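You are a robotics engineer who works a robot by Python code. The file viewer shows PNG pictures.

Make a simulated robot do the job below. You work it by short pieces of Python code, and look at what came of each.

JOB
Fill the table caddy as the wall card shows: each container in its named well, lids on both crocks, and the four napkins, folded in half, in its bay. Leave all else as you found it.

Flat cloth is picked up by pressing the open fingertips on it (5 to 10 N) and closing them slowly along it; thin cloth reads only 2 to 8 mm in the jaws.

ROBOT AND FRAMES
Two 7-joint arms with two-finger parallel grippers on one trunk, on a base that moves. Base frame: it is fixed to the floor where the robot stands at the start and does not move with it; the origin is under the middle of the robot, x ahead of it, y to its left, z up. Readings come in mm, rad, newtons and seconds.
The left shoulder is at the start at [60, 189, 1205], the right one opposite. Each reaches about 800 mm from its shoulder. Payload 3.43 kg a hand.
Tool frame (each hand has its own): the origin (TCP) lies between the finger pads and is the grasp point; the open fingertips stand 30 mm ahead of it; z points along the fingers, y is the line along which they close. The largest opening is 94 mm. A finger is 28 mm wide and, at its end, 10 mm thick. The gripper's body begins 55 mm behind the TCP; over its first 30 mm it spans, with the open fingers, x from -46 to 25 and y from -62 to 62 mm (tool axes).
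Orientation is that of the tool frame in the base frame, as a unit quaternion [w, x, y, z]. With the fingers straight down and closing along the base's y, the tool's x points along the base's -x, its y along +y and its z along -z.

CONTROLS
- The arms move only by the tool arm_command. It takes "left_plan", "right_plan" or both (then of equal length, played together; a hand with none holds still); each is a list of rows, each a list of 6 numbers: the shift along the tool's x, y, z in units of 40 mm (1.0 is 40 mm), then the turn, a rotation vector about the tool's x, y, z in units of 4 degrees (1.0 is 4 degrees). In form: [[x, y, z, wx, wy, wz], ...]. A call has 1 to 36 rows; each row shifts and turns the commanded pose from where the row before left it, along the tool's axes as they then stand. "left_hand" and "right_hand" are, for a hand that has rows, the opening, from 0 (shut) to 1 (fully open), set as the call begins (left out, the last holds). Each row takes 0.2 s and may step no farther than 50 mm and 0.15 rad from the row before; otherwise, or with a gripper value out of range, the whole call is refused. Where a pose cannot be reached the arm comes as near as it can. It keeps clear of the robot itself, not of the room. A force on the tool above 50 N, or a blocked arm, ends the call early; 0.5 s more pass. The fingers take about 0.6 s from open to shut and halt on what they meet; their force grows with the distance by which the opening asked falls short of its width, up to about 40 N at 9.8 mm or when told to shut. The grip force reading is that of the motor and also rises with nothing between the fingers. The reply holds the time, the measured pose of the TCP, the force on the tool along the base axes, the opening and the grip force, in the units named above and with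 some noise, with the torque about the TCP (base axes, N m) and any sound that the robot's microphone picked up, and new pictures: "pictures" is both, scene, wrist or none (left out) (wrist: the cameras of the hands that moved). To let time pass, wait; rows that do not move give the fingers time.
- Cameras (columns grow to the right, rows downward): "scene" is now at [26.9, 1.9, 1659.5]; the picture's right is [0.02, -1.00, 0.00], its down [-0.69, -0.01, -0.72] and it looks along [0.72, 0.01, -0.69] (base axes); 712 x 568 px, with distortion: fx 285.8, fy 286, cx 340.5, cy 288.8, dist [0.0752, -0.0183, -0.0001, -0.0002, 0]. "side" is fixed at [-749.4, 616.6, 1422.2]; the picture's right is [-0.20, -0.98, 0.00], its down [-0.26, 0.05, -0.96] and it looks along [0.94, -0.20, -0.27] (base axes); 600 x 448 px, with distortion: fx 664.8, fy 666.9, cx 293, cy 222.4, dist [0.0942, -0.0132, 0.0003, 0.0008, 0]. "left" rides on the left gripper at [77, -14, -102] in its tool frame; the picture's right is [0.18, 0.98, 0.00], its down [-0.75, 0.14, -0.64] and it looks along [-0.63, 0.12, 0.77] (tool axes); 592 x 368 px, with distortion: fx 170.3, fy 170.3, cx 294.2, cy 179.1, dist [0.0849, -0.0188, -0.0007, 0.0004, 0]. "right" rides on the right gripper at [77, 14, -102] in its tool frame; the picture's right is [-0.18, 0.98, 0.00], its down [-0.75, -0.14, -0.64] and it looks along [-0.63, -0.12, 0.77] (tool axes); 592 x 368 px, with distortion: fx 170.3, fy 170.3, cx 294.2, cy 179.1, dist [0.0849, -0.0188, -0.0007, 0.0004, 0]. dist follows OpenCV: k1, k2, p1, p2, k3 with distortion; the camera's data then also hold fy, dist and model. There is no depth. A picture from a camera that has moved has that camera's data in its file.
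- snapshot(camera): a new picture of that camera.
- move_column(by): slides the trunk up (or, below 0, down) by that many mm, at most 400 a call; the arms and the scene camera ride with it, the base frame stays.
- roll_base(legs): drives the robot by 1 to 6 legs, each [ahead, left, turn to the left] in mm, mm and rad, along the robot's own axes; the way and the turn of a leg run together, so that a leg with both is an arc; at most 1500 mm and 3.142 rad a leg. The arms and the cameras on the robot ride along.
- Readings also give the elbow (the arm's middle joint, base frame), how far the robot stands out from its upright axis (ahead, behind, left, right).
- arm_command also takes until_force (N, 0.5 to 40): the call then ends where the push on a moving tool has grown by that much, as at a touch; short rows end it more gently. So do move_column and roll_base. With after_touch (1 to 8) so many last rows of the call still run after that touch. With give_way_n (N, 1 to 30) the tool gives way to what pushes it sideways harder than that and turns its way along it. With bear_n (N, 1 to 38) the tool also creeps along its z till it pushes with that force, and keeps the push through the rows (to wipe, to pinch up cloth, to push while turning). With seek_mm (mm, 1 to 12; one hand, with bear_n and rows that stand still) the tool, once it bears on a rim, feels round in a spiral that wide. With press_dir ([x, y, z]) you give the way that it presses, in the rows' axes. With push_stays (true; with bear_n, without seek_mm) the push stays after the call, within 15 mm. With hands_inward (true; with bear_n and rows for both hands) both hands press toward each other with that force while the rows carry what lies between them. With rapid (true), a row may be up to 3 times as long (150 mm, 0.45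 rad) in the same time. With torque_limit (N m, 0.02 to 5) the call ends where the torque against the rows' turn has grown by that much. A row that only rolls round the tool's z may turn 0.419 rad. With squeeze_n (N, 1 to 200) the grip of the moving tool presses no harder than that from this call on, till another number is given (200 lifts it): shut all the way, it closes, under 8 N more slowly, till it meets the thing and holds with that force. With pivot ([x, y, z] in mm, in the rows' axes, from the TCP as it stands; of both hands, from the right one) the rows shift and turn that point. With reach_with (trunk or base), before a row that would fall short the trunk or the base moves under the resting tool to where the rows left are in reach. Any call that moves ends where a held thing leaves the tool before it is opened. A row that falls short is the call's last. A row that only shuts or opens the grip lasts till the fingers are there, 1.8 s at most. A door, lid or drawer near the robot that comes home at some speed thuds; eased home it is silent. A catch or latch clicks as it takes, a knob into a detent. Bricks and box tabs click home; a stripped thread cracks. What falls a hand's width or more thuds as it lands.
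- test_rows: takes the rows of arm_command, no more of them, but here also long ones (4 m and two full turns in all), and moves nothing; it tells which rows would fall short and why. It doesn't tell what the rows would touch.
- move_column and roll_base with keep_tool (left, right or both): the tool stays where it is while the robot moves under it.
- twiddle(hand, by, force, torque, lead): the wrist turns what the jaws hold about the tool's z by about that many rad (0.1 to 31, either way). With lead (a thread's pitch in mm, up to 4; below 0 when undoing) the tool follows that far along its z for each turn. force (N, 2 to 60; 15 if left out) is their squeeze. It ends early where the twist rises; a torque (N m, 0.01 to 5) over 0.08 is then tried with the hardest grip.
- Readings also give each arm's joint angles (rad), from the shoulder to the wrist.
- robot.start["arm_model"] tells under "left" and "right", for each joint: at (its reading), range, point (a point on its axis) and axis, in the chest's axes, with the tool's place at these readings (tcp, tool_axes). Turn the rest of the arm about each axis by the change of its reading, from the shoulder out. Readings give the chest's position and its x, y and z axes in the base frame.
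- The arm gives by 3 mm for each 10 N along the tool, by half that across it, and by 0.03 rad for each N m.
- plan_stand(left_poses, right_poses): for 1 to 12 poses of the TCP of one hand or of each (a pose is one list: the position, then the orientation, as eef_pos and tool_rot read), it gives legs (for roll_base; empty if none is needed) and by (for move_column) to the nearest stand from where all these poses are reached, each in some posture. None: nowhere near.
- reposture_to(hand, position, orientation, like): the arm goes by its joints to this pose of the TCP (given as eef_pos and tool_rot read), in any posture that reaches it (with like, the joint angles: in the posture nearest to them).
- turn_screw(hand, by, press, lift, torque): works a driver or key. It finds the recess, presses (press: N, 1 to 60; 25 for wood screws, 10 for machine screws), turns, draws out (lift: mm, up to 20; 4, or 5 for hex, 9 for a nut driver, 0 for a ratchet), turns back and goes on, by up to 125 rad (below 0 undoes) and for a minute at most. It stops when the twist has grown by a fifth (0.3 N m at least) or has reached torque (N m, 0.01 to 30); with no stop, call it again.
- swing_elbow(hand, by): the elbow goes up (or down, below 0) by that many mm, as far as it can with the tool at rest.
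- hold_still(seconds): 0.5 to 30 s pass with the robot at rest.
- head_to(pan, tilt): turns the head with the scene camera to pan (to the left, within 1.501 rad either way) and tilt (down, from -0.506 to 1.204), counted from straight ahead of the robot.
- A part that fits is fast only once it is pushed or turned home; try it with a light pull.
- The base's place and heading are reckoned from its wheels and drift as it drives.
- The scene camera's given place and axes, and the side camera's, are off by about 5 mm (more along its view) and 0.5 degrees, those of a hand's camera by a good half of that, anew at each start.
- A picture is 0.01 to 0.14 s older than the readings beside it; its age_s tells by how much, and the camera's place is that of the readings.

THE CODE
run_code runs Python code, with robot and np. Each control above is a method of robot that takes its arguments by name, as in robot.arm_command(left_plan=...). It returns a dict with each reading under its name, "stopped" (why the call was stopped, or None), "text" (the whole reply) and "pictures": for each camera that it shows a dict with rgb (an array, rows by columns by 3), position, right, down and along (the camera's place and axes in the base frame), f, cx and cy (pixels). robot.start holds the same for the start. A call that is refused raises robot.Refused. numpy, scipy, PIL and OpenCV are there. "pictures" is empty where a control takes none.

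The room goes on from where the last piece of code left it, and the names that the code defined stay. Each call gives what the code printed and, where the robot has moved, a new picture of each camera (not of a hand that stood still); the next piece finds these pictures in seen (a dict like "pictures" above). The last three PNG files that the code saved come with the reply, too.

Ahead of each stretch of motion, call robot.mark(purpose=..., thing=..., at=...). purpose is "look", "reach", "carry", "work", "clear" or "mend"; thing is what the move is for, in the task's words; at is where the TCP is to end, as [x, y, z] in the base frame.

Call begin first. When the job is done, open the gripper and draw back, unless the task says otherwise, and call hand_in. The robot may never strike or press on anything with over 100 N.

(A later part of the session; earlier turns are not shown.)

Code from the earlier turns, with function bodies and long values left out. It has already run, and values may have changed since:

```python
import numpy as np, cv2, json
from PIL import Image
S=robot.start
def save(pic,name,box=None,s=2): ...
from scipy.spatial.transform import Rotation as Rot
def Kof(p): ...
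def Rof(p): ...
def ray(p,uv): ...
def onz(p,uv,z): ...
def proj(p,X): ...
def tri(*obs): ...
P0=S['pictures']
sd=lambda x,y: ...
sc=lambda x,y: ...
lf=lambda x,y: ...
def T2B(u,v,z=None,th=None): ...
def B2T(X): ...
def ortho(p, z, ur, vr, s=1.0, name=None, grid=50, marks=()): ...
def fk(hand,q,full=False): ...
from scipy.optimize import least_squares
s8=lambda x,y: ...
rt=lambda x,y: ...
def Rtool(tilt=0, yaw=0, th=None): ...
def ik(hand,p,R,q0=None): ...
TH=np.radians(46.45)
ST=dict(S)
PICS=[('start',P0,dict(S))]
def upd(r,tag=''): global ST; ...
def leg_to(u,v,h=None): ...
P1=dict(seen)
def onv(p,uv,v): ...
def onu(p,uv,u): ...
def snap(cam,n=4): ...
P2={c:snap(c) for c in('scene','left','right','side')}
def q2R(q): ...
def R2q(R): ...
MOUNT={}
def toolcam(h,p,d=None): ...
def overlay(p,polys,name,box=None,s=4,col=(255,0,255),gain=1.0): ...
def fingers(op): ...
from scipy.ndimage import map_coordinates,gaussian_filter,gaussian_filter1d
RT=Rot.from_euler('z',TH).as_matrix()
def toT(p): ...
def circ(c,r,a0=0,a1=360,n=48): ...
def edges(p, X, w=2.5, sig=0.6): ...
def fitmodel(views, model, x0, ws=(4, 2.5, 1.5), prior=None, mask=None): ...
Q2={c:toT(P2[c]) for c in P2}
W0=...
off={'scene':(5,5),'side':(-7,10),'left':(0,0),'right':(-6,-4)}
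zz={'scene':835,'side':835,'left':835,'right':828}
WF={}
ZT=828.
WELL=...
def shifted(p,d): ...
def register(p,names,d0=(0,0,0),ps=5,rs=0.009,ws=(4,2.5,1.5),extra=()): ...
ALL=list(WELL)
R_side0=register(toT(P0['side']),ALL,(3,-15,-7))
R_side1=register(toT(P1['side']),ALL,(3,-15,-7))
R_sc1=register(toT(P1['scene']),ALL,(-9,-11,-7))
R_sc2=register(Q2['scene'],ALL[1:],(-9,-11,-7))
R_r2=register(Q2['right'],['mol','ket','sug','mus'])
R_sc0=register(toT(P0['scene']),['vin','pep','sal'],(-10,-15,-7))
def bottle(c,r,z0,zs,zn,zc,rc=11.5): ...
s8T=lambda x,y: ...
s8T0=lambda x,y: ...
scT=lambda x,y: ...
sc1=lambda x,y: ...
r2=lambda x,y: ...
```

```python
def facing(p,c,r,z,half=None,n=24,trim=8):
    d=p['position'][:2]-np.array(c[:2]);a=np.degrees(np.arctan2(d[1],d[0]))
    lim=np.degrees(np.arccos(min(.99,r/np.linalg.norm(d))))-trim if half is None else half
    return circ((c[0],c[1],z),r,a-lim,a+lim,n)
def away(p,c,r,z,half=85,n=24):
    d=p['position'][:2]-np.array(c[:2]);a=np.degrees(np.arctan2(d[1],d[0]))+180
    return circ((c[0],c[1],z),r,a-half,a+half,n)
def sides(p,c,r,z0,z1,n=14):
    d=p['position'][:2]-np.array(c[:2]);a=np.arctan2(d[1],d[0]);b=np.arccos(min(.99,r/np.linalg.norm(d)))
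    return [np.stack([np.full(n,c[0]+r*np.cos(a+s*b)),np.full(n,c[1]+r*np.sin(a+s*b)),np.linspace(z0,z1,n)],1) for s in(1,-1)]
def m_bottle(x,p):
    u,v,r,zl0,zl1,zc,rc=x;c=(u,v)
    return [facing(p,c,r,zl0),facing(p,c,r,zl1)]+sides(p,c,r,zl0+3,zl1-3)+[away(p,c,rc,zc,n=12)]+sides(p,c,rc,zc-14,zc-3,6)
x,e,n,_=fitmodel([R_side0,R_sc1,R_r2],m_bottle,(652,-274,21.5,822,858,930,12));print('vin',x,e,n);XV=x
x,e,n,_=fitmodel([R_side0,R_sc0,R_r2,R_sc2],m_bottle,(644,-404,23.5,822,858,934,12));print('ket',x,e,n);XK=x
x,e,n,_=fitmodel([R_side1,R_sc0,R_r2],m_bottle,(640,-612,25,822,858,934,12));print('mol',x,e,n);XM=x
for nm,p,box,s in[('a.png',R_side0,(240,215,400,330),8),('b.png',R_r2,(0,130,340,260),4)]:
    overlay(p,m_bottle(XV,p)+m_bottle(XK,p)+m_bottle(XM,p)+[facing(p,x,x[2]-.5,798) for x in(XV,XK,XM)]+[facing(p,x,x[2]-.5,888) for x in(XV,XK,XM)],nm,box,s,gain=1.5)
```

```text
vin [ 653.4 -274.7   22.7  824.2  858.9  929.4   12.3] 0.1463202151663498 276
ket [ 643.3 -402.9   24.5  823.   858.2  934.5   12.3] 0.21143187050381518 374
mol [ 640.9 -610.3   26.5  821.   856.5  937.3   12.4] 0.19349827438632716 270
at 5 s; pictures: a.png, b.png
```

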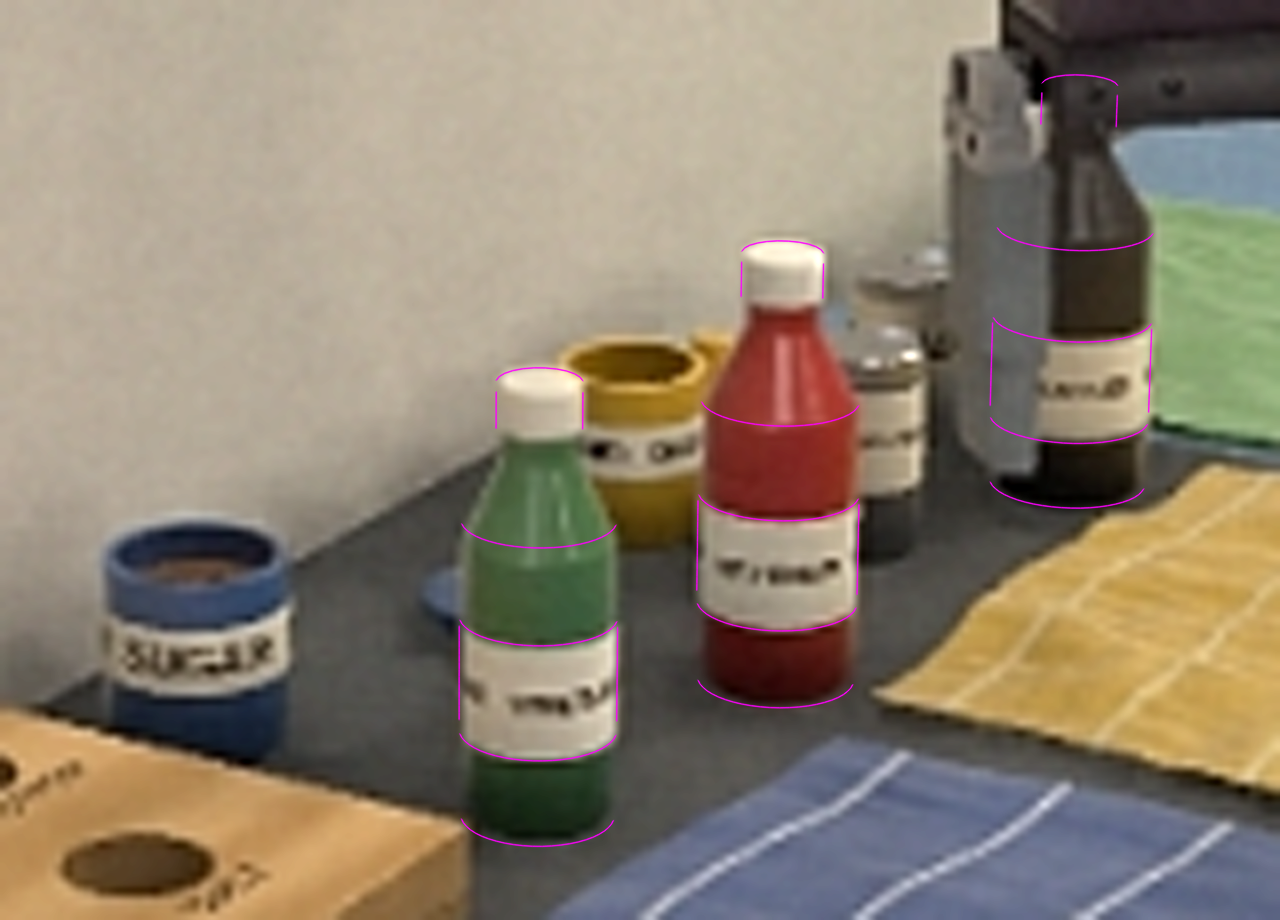

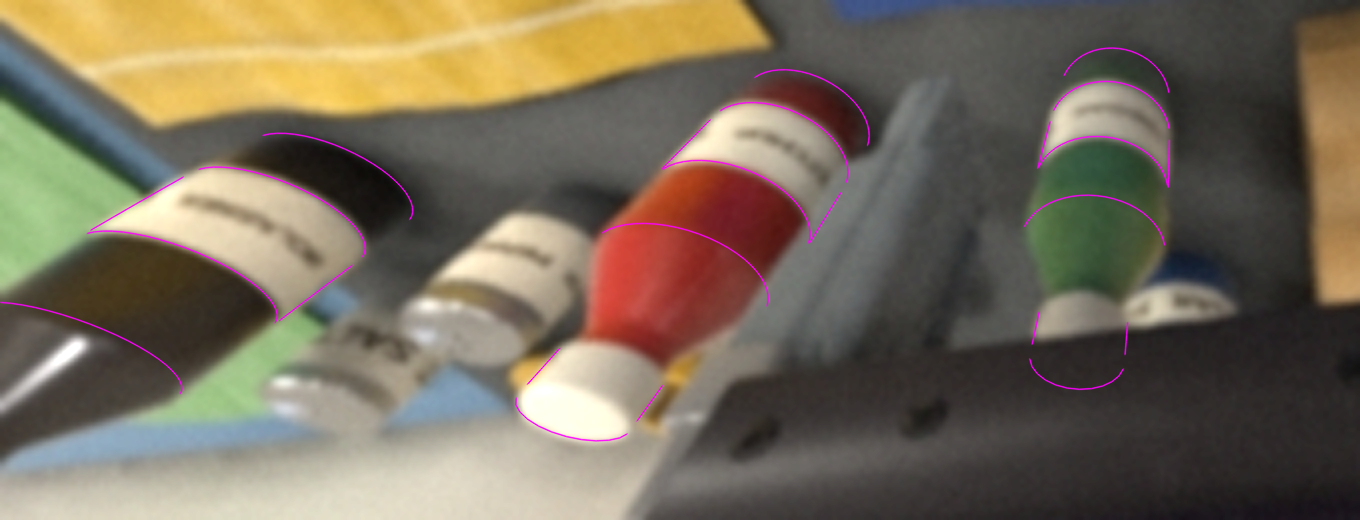

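```python
from scipy.spatial.transform import Slerp
def RTl(tilt=15,yaw=0): return Rtool(tilt,yaw,0)      # table frame
def pose(h): return RT.T@np.array(ST[h+'_eef_pos']),RT.T@q2R(ST[h+'_tool_rot'])
def show(h='right'):
    p,R=pose(h);z=R[:,2]
    print(h,'T',p,'tilt u/v',np.round(np.degrees([np.arctan2(z[0],-z[2]),np.arctan2(z[1],-z[2])]),1),'yaw',round(float(np.degrees(np.arctan2(-R[0,1],R[1,1]))),1),'F',RT.T@np.array(ST[h+'_ft_force']),'op',ST[h+'_opening'],'gf',ST[h+'_grasp_force'],'t',ST['t'])
def dense(p0,R0,wps,blend=30):
    # polyline with rounded corners; wps: (pos,R or None)
    P=[np.array(p0,float)]+[np.array(w[0],float) for w in wps];Rs=[R0]+[w[1] for w in wps]
    seg=[max(np.linalg.norm(P[i+1]-P[i]),1e-6) for i in range(len(wps))];cum=np.r_[0,np.cumsum(seg)]
    if Rs[-1] is None: Rs[-1]=[r for r in Rs if r is not None][-1]
    ki=[i for i,r in enumerate(Rs) if r is not None]
    s=np.linspace(0,cum[-1],600);pts=np.stack([np.interp(s,cum,[p[k] for p in P]) for k in range(3)],1)
    for i in range(1,len(P)-1):
        b=min(blend if len(wps[i-1])<3 else wps[i-1][2],seg[i-1]/2,seg[i]/2)
        if b<=0: continue
        A=P[i]+(P[i-1]-P[i])/seg[i-1]*b;B=P[i]+(P[i+1]-P[i])/seg[i]*b
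        m=np.abs(s-cum[i])<b;t=((s[m]-cum[i]+b)/(2*b))[:,None];pts[m]=(1-t)**2*A+2*t*(1-t)*P[i]+t*t*B
    rots=Slerp(cum[ki],Rot.from_matrix([Rs[i] for i in ki]))(np.clip(s,cum[0],cum[-1]))
    return pts,rots
def cost(pts,rots,v,w):
    dp=np.linalg.norm(np.diff(pts,axis=0),axis=1);dr=(rots[:-1].inv()*rots[1:]).magnitude()
    return np.r_[0,np.cumsum(np.maximum(dp/v,dr/w)+1e-9)]
def ease(n,ramp=2.0):
    t=(np.arange(n)+.5);v=np.minimum(1,np.minimum(t,n-t)/ramp+.1);return np.cumsum(v)/v.sum(),v.sum()
def torows(p,R,Ps,Rs):
    rows=[]
    for q,Q in zip(Ps,Rs):
        rows.append([*(R.T@(q-p)/40).tolist(),*(np.degrees(Rot.from_matrix(R.T@Q).as_rotvec())/4).tolist()]);p,R=q,Q
    return rows
def plan(paths,v=40,w=0.12,blend=30,start=None,nmin=1):
    D={};n=nmin
    for h,wps in paths.items():
        p,R=(start or {}).get(h) or pose(h);pts,rots=dense(p,R,wps,blend);c=cost(pts,rots,v,w);D[h]=(p,R,pts,rots,c)
        while ease(n)[1]<c[-1]: n+=1
    out={};fin={}
    for h,(p,R,pts,rots,c) in D.items():
        tt=np.clip(ease(n)[0]*c[-1],0,c[-1])
        Ps=np.stack([np.interp(tt,c,pts[:,k]) for k in range(3)],1);Rs=Slerp(c,rots)(tt).as_matrix()
        out[h+'_plan']=torows(p,R,Ps,Rs);fin[h]=(Ps,Rs)
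    return out,fin
def test(paths,**k):
    rows,fin=plan(paths,**k);r=robot.test_rows(**rows);print(len(list(rows.values())[0]),'rows:',r['text']);return rows
def mark(purpose,thing,p): robot.mark(purpose=purpose,thing=thing,at=[round(float(a),1) for a in RT@np.array(p,float)])
def go(paths,v=40,w=0.12,blend=30,op=None,start=None,nmin=1,tail=0,**kw):
    rows,fin=plan(paths,v,w,blend,start,nmin)
    for k in rows: rows[k]+= [[0.]*6]*tail
    for h,o in (op or {}).items(): kw[h+'_hand']=float(np.clip(o/94,0,1))
    r=upd(robot.arm_command(**rows,**kw),'go')
    if r['stopped']: print('STOPPED:',r['stopped'])
    extra=[l for l in r['text'].split('\n') if not any(l.startswith(a) for a in('t:','left_','right_','trunk t','robot x','stands','chest','head'))]
    if extra: print(extra)
    for h in paths:
        show(h);print('   err',pose(h)[0]-fin[h][0][-1],np.round(Rot.from_matrix(pose(h)[1]@fin[h][1][-1].T).as_rotvec()*1000))
    return r
show('right');show('left')
pv={'right':[((606,-273,930),RTl(6)),((650,-273,890),RTl(15))],'left':[((600,330,1040),RTl(0,-30))]}
test(pv)
```

```text
right T [ 590.4 -233.5  936.7] tilt u/v [-0.7 -0.1] yaw 0.1 F [0.1 0.3 0.2] op 94.1 gf 0.0 t 4.6
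left T [ 650.9  116.6 1030.6] tilt u/v [ 0.1 -0.2] yaw 0.2 F [-0.2 -0.1  0.3] op 94.1 gf 0.0 t 4.6
8 rows: every row is in reach
at 5 s; pictures: scene, side
```

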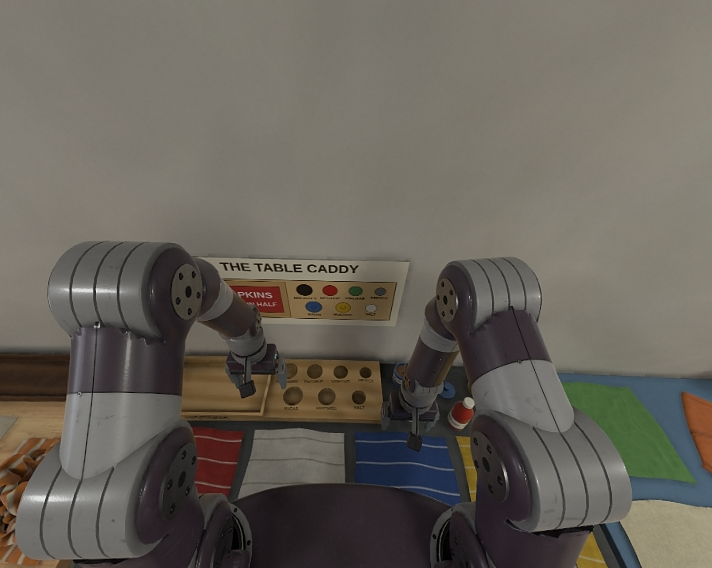

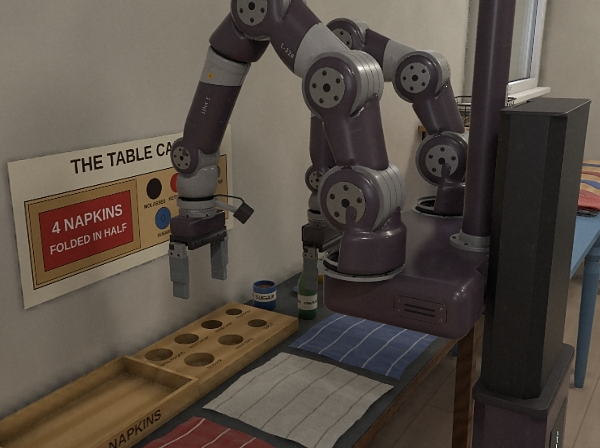

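```python
mark('reach','vinegar bottle',(650,-273,890))
go(pv,op={'right':74})
def rs(h='right',n=3): return toT(snap(h,n))
A=rs();overlay(A,m_bottle(XV,A)+[circ((w[0],w[1],ZT),w[2]) for w in WELL.values()],'a.png',None,2.5,gain=1.5);
```

```text
["left joints allow a turn about the tool's z of: [1.745, -4.189]", "right joints allow a turn about the tool's z of: [2.967, -2.967]"]
right T [ 648.3 -273.1  891.1] tilt u/v [15.1  0. ] yaw 0.2 F [0.3 0.1 0.2] op 73.9 gf 0.2 t 7.2
   err [-1.7 -0.1  1.1] [-0. -2.  3.]
left T [ 597.8  330.1 1041.2] tilt u/v [ 0.3 -0.1] yaw -29.9 F [-0.6 -0.4 -0.2] op 94.1 gf 0.0 t 7.2
   err [-2.2  0.1  1.2] [-1. -4.  2.]
at 7 s; pictures: scene, right, left, side, a.png
```

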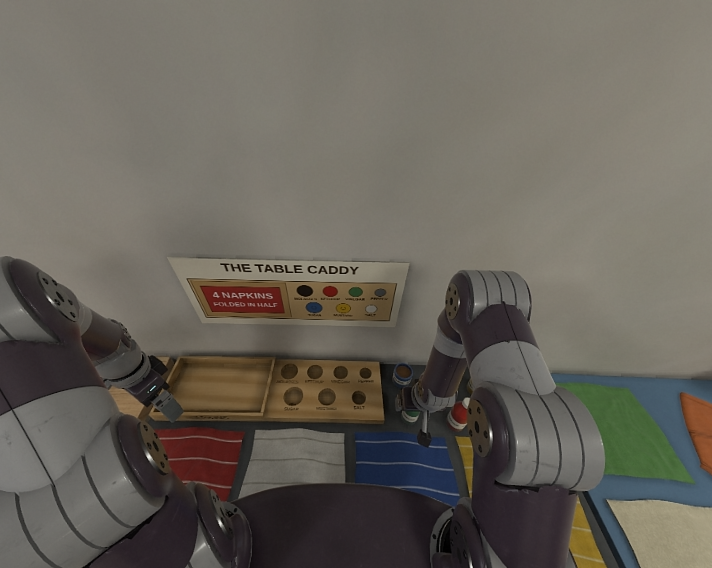

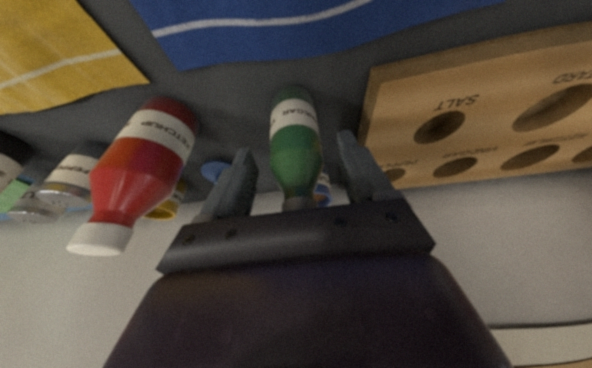

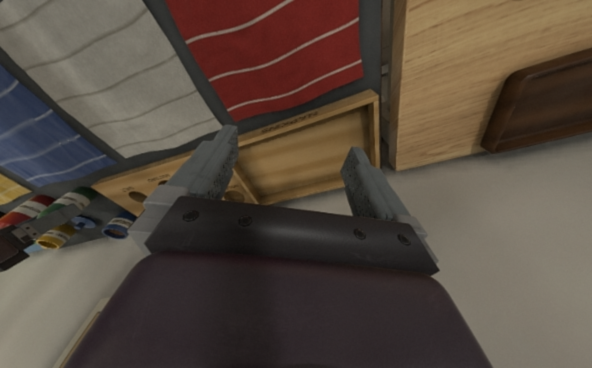

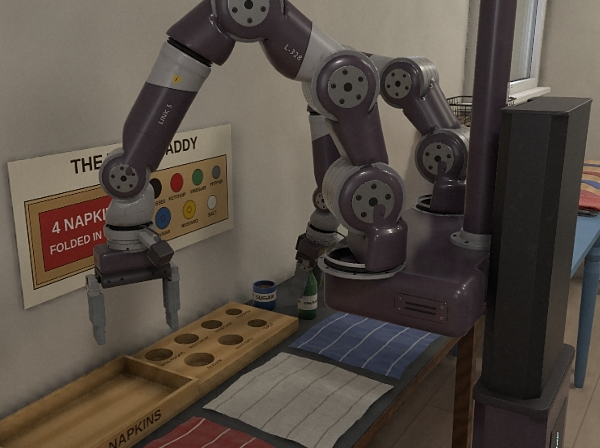

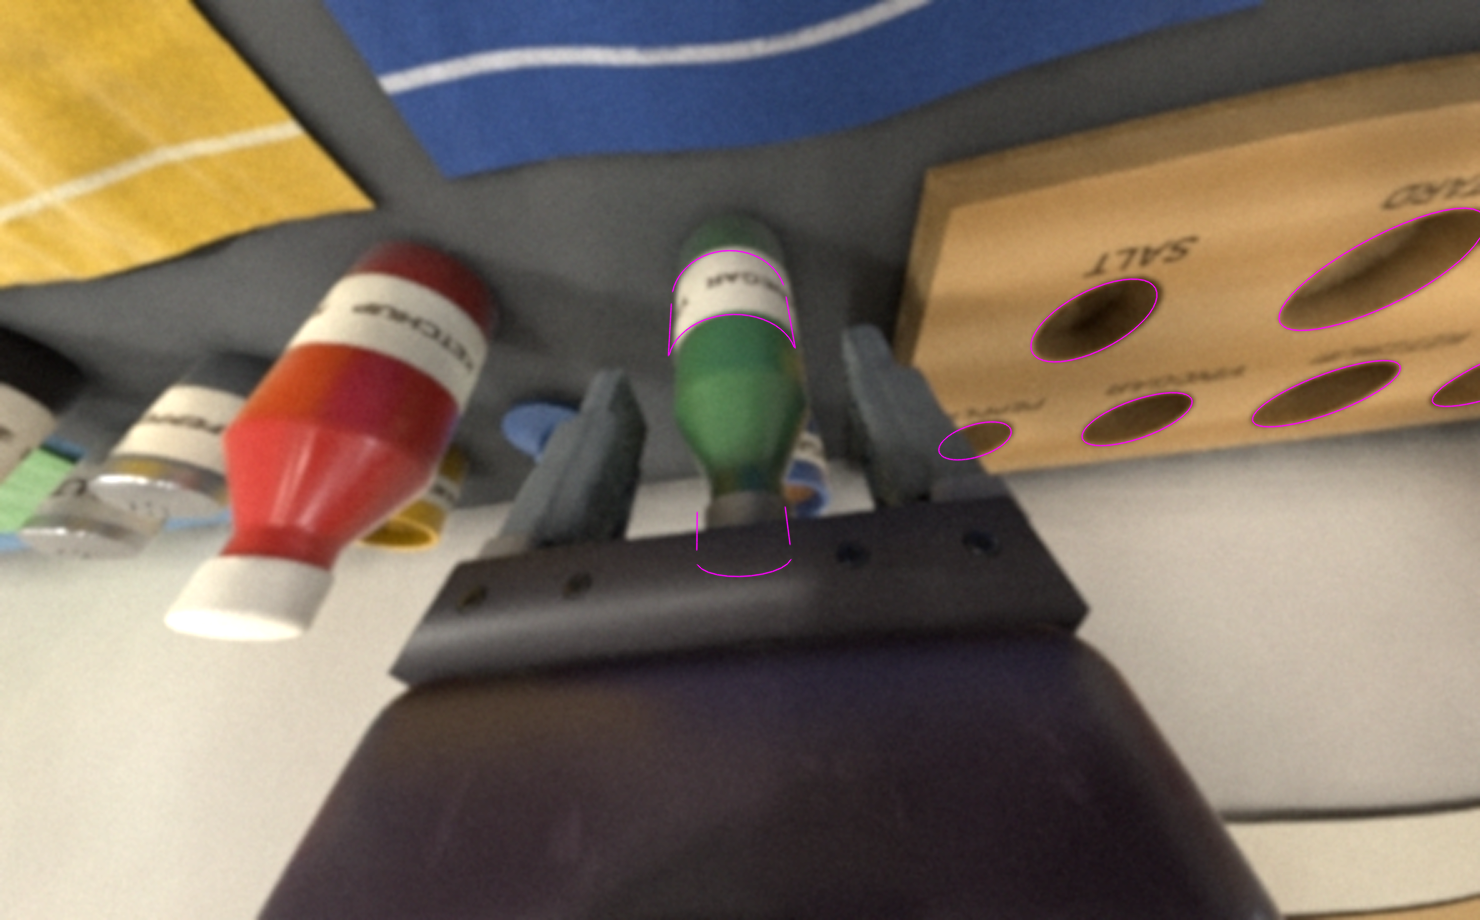

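```python
def grip(h,o,sq=None,n=1,**kw):
    hs=[h] if isinstance(h,str) else h
    for a in hs: kw[a+'_plan']=[[0.]*6]*n;kw[a+'_hand']=float(np.clip(o/94,0,1))
    if sq: kw['squeeze_n']=sq
    r=upd(robot.arm_command(**kw),'grip')
    if r['stopped']: print('STOPPED',r['stopped'])
    for a in hs: show(a)
    return r
VIEWS=[('r2',Q2['right'],['mol','ket','sug','mus']),('v0',A,['sal','mus','vin','ket'])]
register(A,['sal','mus','vin','ket'])
r=grip('right',0,20);print(r['text'])
A=rs();VA=A
def m_label(x,p,r,z0,z1): return [facing(p,x,r,z0),facing(p,x,r,z1)]+sides(p,x,r,z0+3,z1-3)
x,e,n,_=fitmodel([A],lambda x,p:m_label(x,p,22.4,x[2],x[2]+35),(653,-274,824));print(x,e,n)
x2,e,n,_=fitmodel([A],lambda x,p:m_label(x,p,x[2],824,859),(653,-274,22.4));print(x2,e,n)
overlay(A,m_label(x,A,22.4,x[2],x[2]+35),'a.png',(220,70,380,230),7,gain=1.8);
```

```text
reg [ 0.7 -3.4 -0.5] [ 1.  -5.4 10.5] 0.13
right T [ 647.2 -273.2  891.7] tilt u/v [15.4  0. ] yaw 0.2 F [0.2 1.4 1.6] op 43.5 gf 19.5 t 9.2
t: 9.2
left_eef_pos: [172.4, 660.7, 1041.1]
left_tool_rot: [0.002, -0.144, 0.99, 0.001]
left_ft_force: [-0.1, -0.5, -0.4]
left_mean force: [-0.07, -0.36, -0.21]
left_torque: [0.07, -0.02, 0.0]
left_opening: 94.1
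left_grasp_force: 0.0
left_joint angles: [0.702, 0.251, 0.442, 1.911, 0.009, 0.531, -1.229]
left_elbow: [161.1, 491.1, 1462.0]
right_eef_pos: [643.9, 280.8, 891.7]
right_tool_rot: [0.123, -0.392, 0.91, 0.053]
right_ft_force: [-0.9, 1.1, 1.6]
right_mean force: [-0.23, 0.56, 0.52]
right_torque: [-0.02, 0.1, 0.0]
right_opening: 43.5
right_grasp_force: 19.5
right_joint angles: [0.037, 0.593, 0.625, 2.035, -0.031, -0.38, -0.009]
right_elbow: [603.0, 236.9, 1362.9]
right joints allow a turn about the tool's z of: [2.967, -2.967]
trunk travel left (down, up): [-777.0, 213.0]
robot x, y, heading: [248.4, 150.6, 0.811]
stands out: [400.0, 250.0, 460.0, 270.0]
chest position: [246.8, 151.0, 1208.2]
chest axes: [[0.6902, 0.7236, -0.001], [-0.7236, 0.6902, -0.0008], [0.0001, 0.0013, 1.0]]
head pan, tilt: [0.019, 0.766]
[ 651.7 -273.4  824.8] 0.2608680799007256 74
[ 652.5 -273.5   22.7] 0.1885655561986903 74
at 9 s; pictures: scene, right, side, a.png
```

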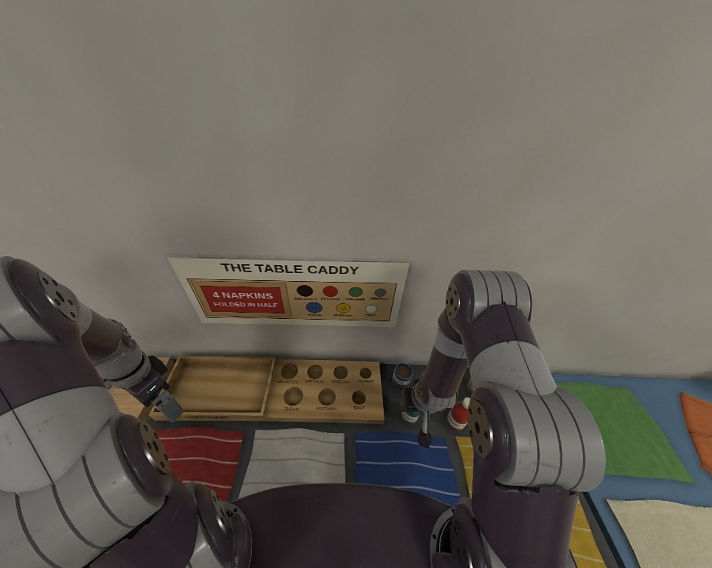

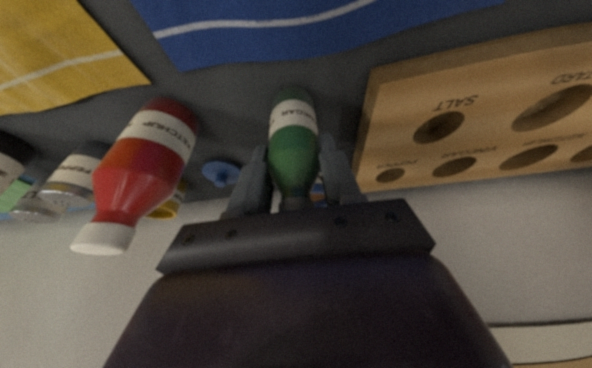

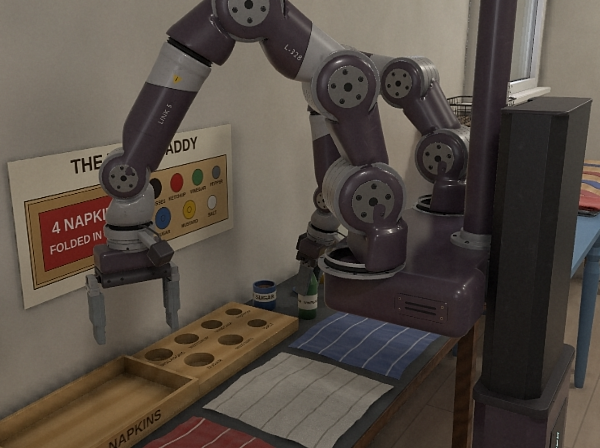

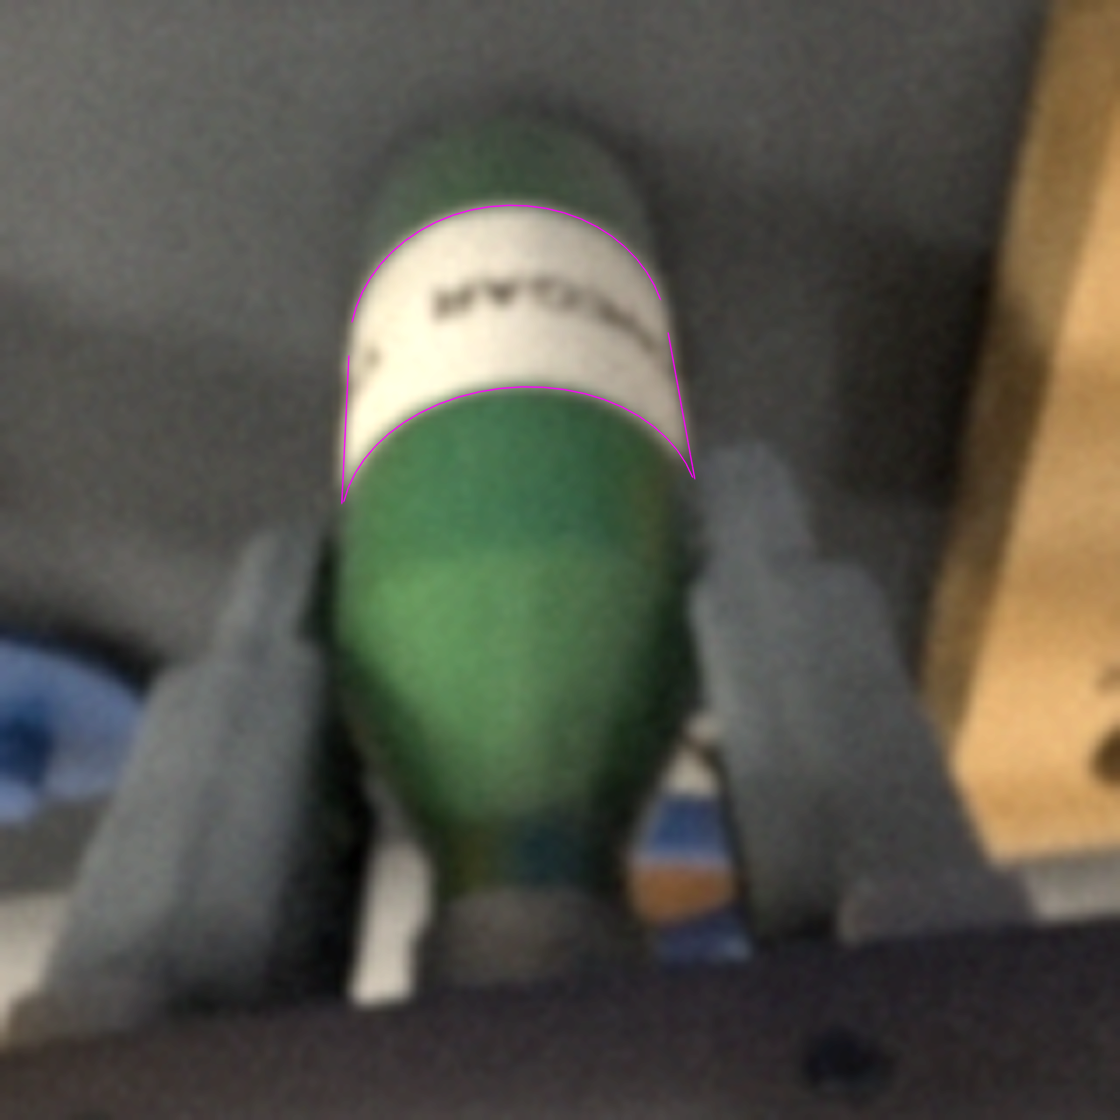

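```python
p,R=pose('right');Rg=R.copy()
tgt=np.array([773.3-5.1,-73.0,930])
mark('carry','vinegar bottle to its well',tgt-[0,0,34])
go({'right':[(p+[0,0,58],Rg),(tgt+[0,0,22],Rg),(tgt,Rg)]},v=36,tail=2)
print(ST['right_mean force'])
A=rs();Sd=toT(snap('side',3));Sc=toT(snap('scene',3))
overlay(A,[circ((w[0],w[1],ZT),w[2]) for w in WELL.values()],'a.png',None,2.5,gain=1.5);
```

```text
["right joints allow a turn about the tool's z of: [5.061, -0.873]"]
right T [769.8 -73.4 929.2] tilt u/v [15.2 -0.1] yaw -0.1 F [ 0.   0.  -1.7] op 43.5 gf 19.5 t 11.9
   err [ 1.6 -0.4 -0.8] [-0.  3. -5.]
[0.11, 0.39, -2.07]
at 12 s; pictures: scene, right, side, a.png
```

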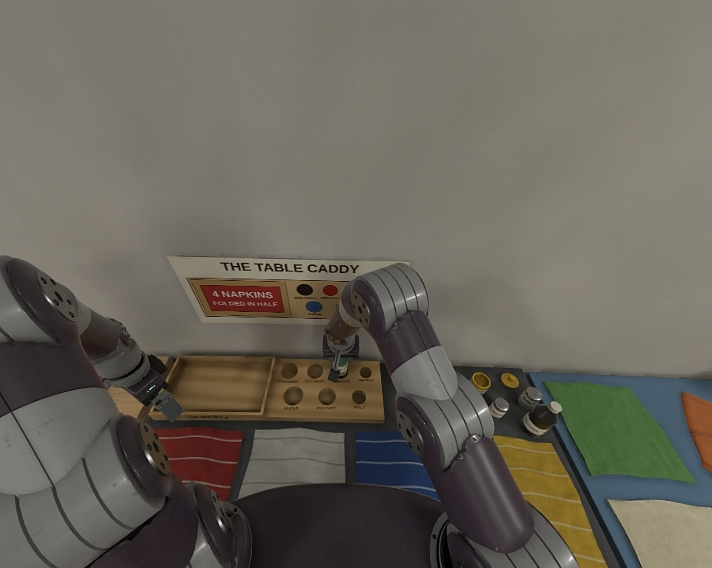

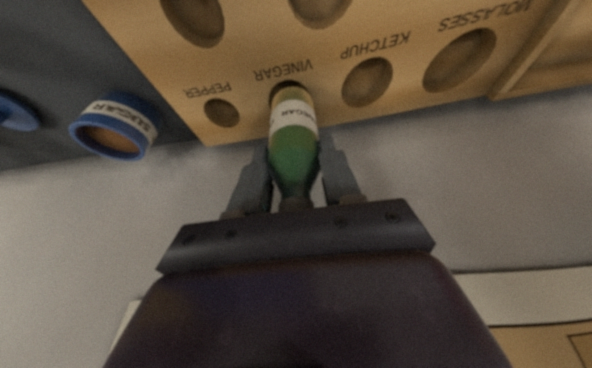

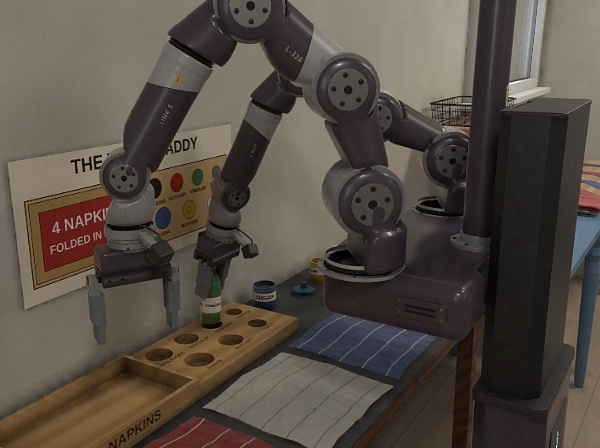

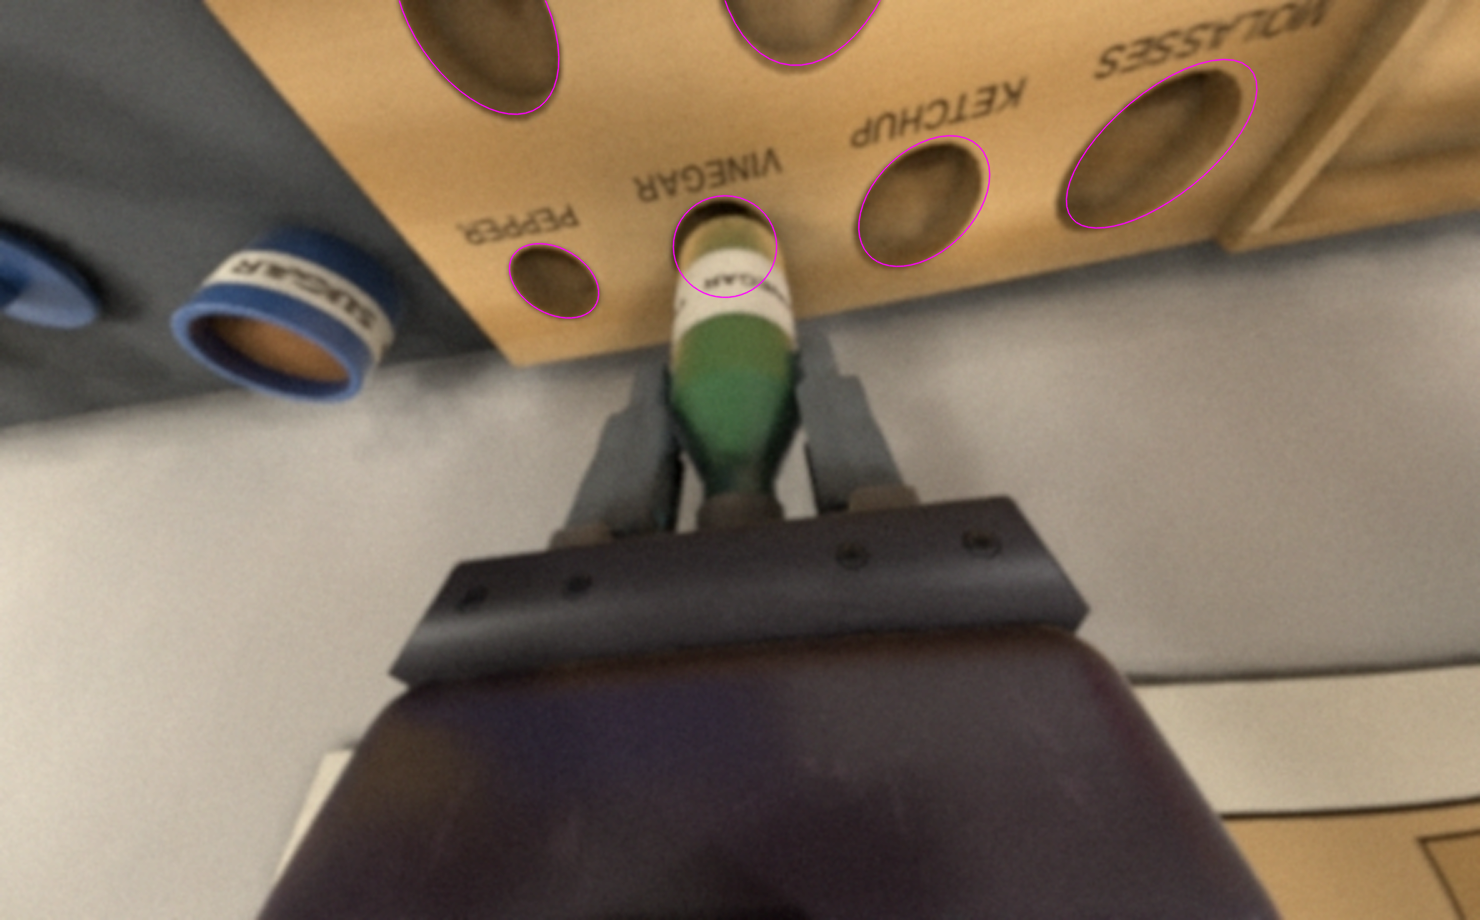

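```python
def wellsfit(p,names,ws=(6,3,1.5),extra=(),ps=5,rs_=0.02): return register(p,names,ws=ws,extra=extra,ps=ps,rs=rs_)
RA=wellsfit(A,['pep','ket','mol','sal','mus'],extra=[circ((*WELL['vin'][:2],ZT),22.5,130,230,14)])
RS=register(Sd,['mol','ket','pep','sug','mus','sal'],(8,-9,-4))
def tilted(curves_fn):
    def m(x,p):
        # x: u,v,z of the foot, lean du/dz, dv/dz
        Rb=Rot.from_rotvec([-x[4],x[3],0]).as_matrix();q={'position':Rb.T@(p['position']-x[:3])}
        return [X@Rb.T+x[:3] for X in curves_fn(q,x)]
    return m
ZTAB=799.
lab=lambda r,z0,z1:tilted(lambda q,x:m_label((0,0),q,r,z0,z1))
mv=lab(22.6,25.2,59.9)
for vs in([RA],[RS],[RA,RS]):
    x,e,n,_=fitmodel(vs,mv,(774,-75,836.5,0,0),prior=(5,5,2,.02,.02));print(np.round(x[:3],2),np.round(x[3:]*1000),e,n)
print('well',WELL['vin'])
foot=lambda p,r:[facing(p,x,r,x[2])]
overlay(RA,mv(x,RA)+foot(RA,21)+[circ((w[0],w[1],ZT),w[2]) for w in WELL.values()],'a.png',(200,40,420,160),6,gain=1.4)
overlay(RS,mv(x,RS)+foot(RS,21)+[circ((w[0],w[1],ZT),w[2]) for w in WELL.values()],'b.png',(170,270,270,350),12,gain=1.6);
```

```text
reg [-4.3 -0.2  0.9] [  4.4 -11.    5.2] 0.13
reg [ 7.4 -9.4 -4.1] [ 1.4  0.4 -6.1] 0.11
[773.1 -71.8 838.6] [-12. -21.] 0.18447852745586507 79
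[783.3 -86.6 831.8] [-7. 27.] 0.21726801326475254 77
[773.2 -72.1 838.2] [-10. -16.] 0.22377605348144786 151
well (773.3, -74.8, 22.5)
at 12 s; pictures: a.png, b.png
```

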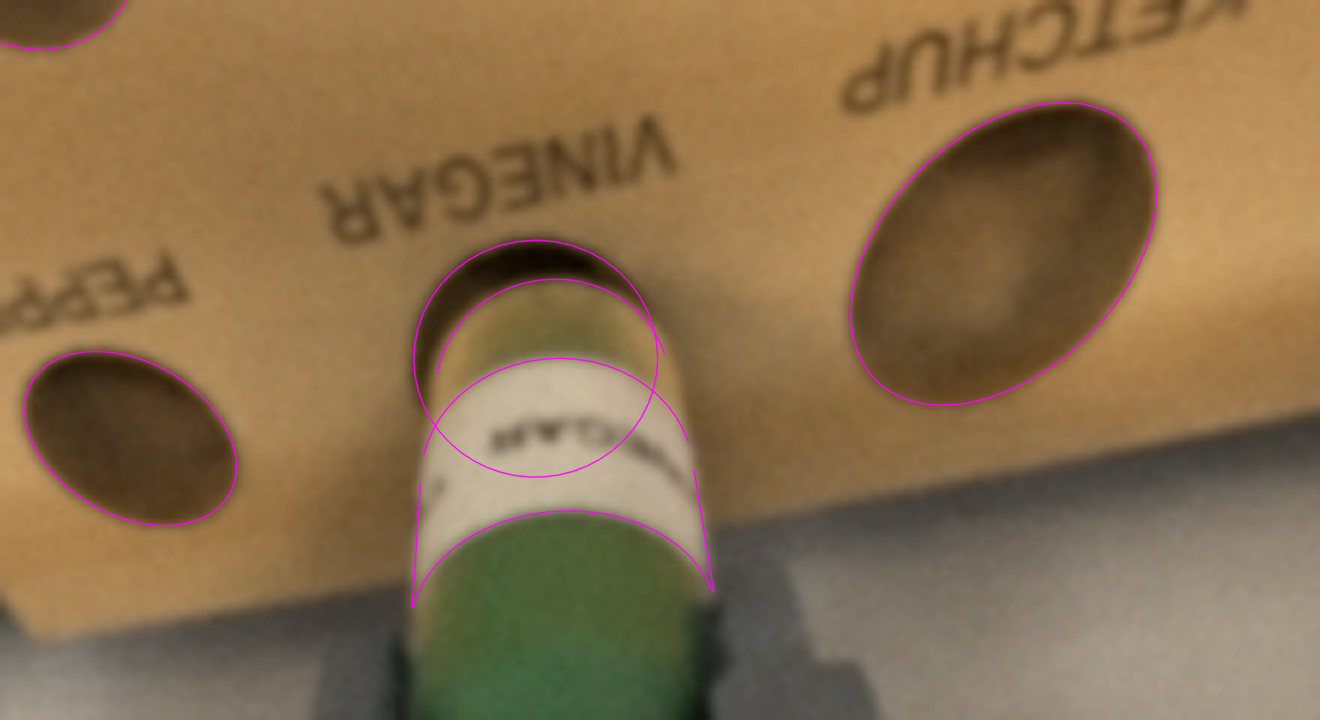

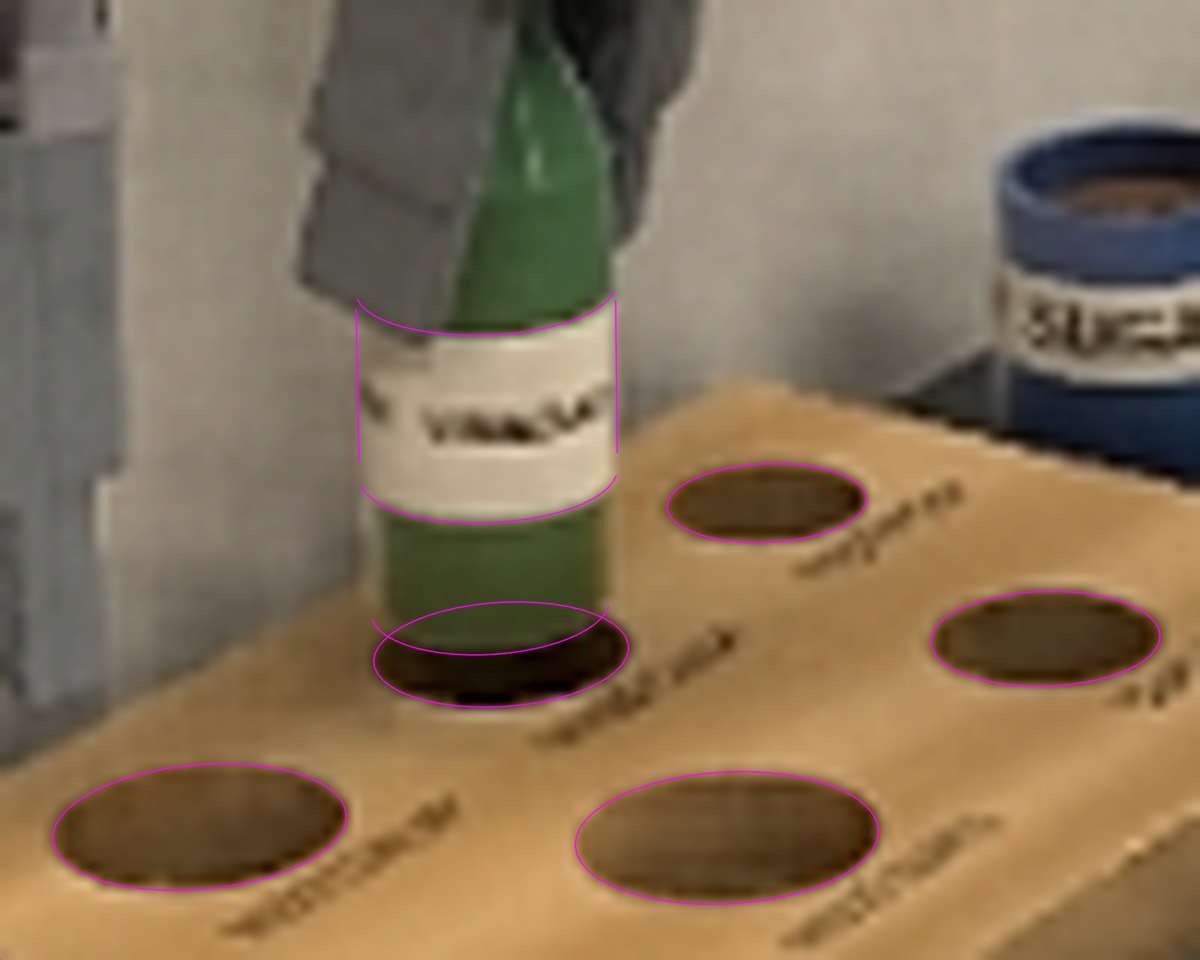

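```python
def steps(h,deltas,drot=None,**kw):
    # small world-frame (table axes) steps, as rows; drot: rotation vectors (rad) per row
    hs=[h] if isinstance(h,str) else h
    p0={a:pose(a)[0] for a in hs}
    for a in hs:
        R=pose(a)[1];dl=deltas[a] if isinstance(deltas,dict) else deltas;rows=[]
        for i,d in enumerate(dl):
            w=np.zeros(3) if drot is None or i>=len(drot) else np.array(drot[i],float)
            rows.append([*(R.T@np.array(d,float)/40).tolist(),*(np.degrees(R.T@w)/4).tolist()]);R=Rot.from_rotvec(w).as_matrix()@R
        kw[a+'_plan']=rows
    r=upd(robot.arm_command(**kw),'steps')
    print('stopped:',r['stopped'])
    extra=[l for l in r['text'].split('\n') if not any(l.startswith(a) for a in('t:','left_','right_','trunk t','robot x','stands','chest','head','left joints','right joints'))]
    if extra: print(extra)
    for a in hs: show(a);print('   moved',pose(a)[0]-p0[a])
    return r
mark('carry','vinegar bottle into its well',pose('right')[0]+[0,-2.7,-37])
r=steps('right',[(0,-1.6,-2),(0,-1.1,-2)]+[(0,0,-2.5)]*5+[(0,0,-4)]*3+[(0,0,-2.5)]*6,until_force=6)
```

```text
stopped: stopped in row 13 (right hand): the force on the tool changed by as much as was asked; the commanded pose now lies on the row's line, as far along as the tool got
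["stopped in row 13 (right hand): the force on the tool changed by as much as was asked; the commanded pose now lies on the row's line, as far along as the tool got"]
right T [769.9 -75.3 899.9] tilt u/v [15.2 -0.2] yaw -0.1 F [ 0.6  0.1 -0.8] op 43.5 gf 19.0 t 15.0
   moved [  0.   -1.9 -29.3]
at 15 s; pictures: scene, right, side
```

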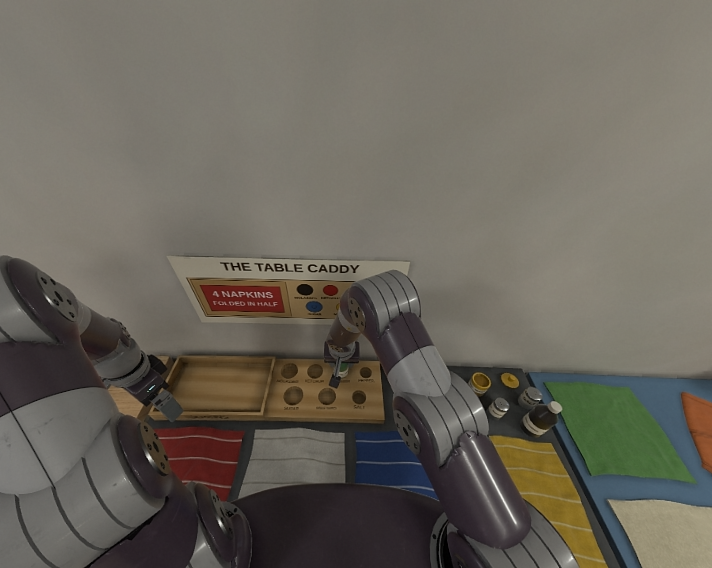

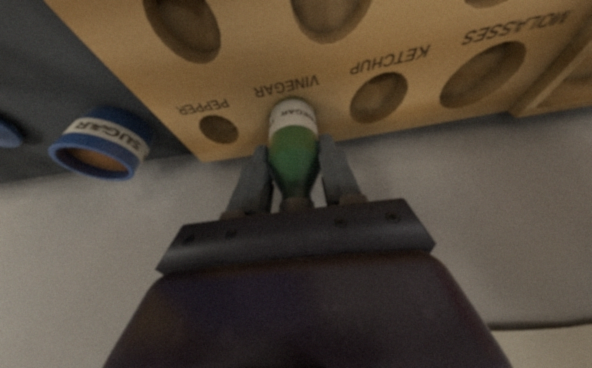

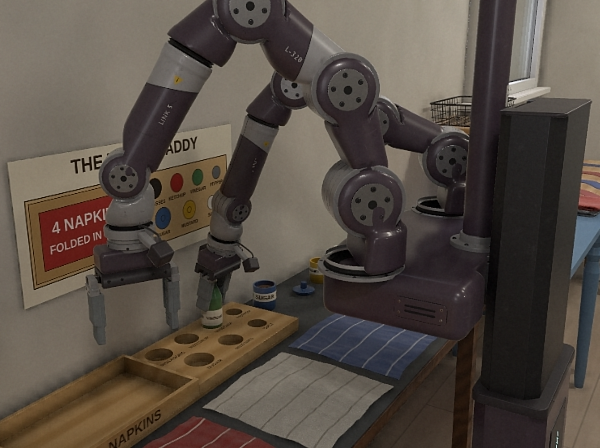

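```python
A=rs();RA=wellsfit(A,['pep','ket','mol','sal','mus'])
x,e,n,_=fitmodel([RA],mv,(773.2,-74.5,809,0,0),prior=(5,5,2,.02,.02));print(np.round(x[:3],2),np.round(x[3:]*1000),e,n)
a=overlay(RA,[],None,(130,0,560,160),3,gain=1.8)
b=overlay(RA,[circ((w[0],w[1],808),w[2]) for w in WELL.values()],None,(130,0,560,160),3,gain=1.8)
Image.fromarray(np.vstack([a,b])).save('a.png')
```

```text
reg [-4.1 -0.4  1. ] [  5.4 -11.7   5.8] 0.13
[773.5 -74.6 808.7] [-10. -15.] 0.1351636881722745 79
at 15 s; pictures: a.png
```

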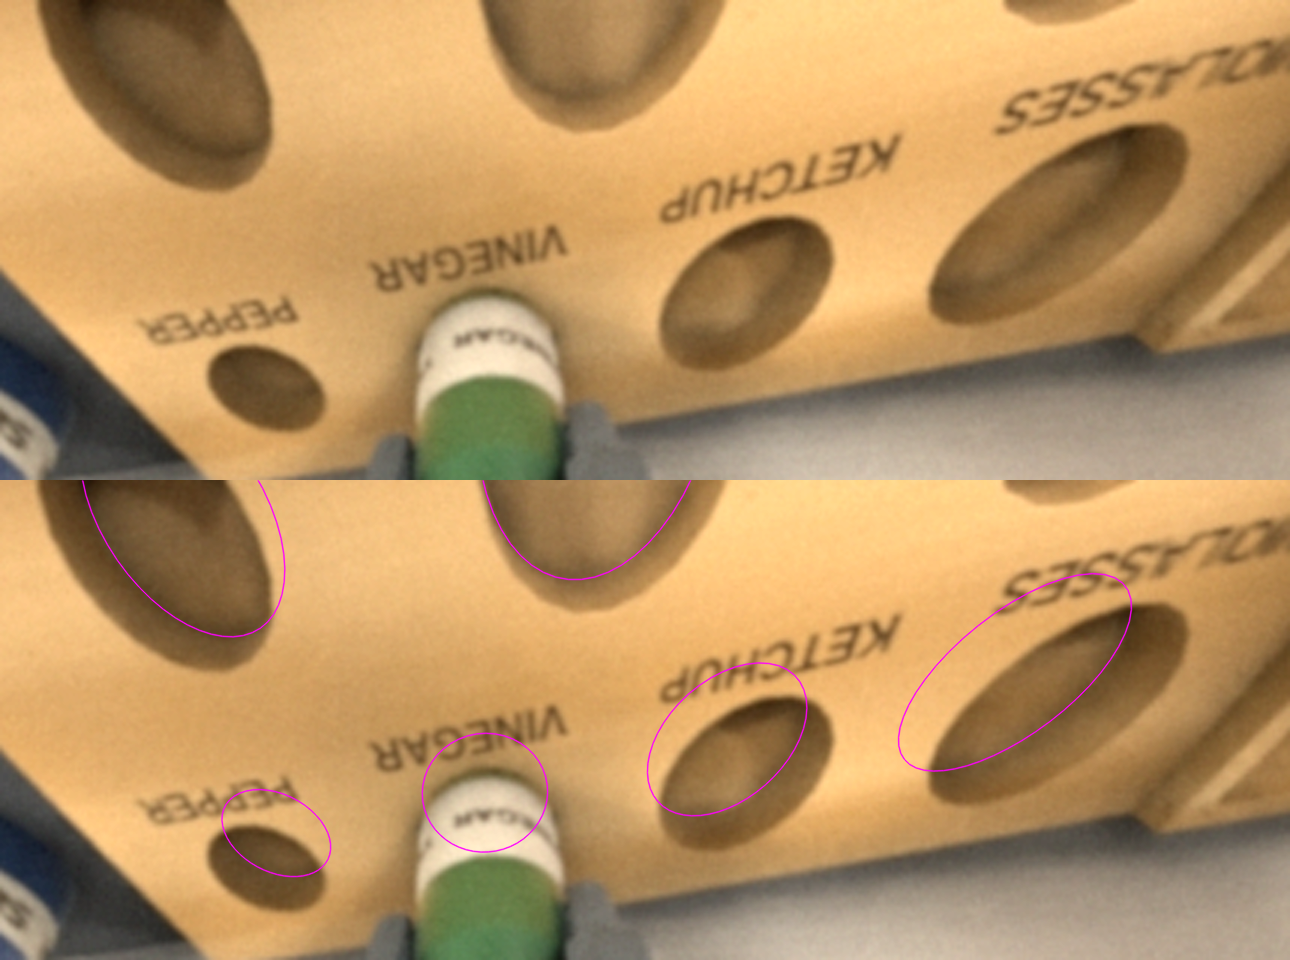

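```python
mark('clear','vinegar bottle',(700,-80,915))
grip('right',72)
mark('reach','ketchup bottle',(639,-402,894))
p,R=pose('right')
go({'right':[(p+[-75,0,14],RTl(15),25),((583,-320,915),None,60),((583,-402,905),RTl(15),25),((639,-402,894),RTl(15))]},v=44)
A=rs()
x,e,n,_=fitmodel([A],lambda x,p:m_label(x,p,24.6,x[2],x[2]+35),(643,-402,824));print(x,e,n)
overlay(A,m_label(x,A,24.6,x[2],x[2]+35),'a.png',None,2.5,gain=1.5);
```

```text
right T [769.3 -76.4 900.3] tilt u/v [15.1 -0.2] yaw -0.1 F [ 0.2 -0.2  0. ] op 72.3 gf 0.0 t 16.1
["right joints allow a turn about the tool's z of: [3.142, -5.061]"]
right T [ 639.6 -402.3  892. ] tilt u/v [14.9  0.1] yaw 0.0 F [0.  0.4 0. ] op 72.3 gf 0.1 t 19.9
   err [ 0.6 -0.3 -2. ] [2. 1. 0.]
[ 641.1 -398.7  824.3] 0.12492377049011297 74
at 20 s; pictures: scene, right, side, a.png
```

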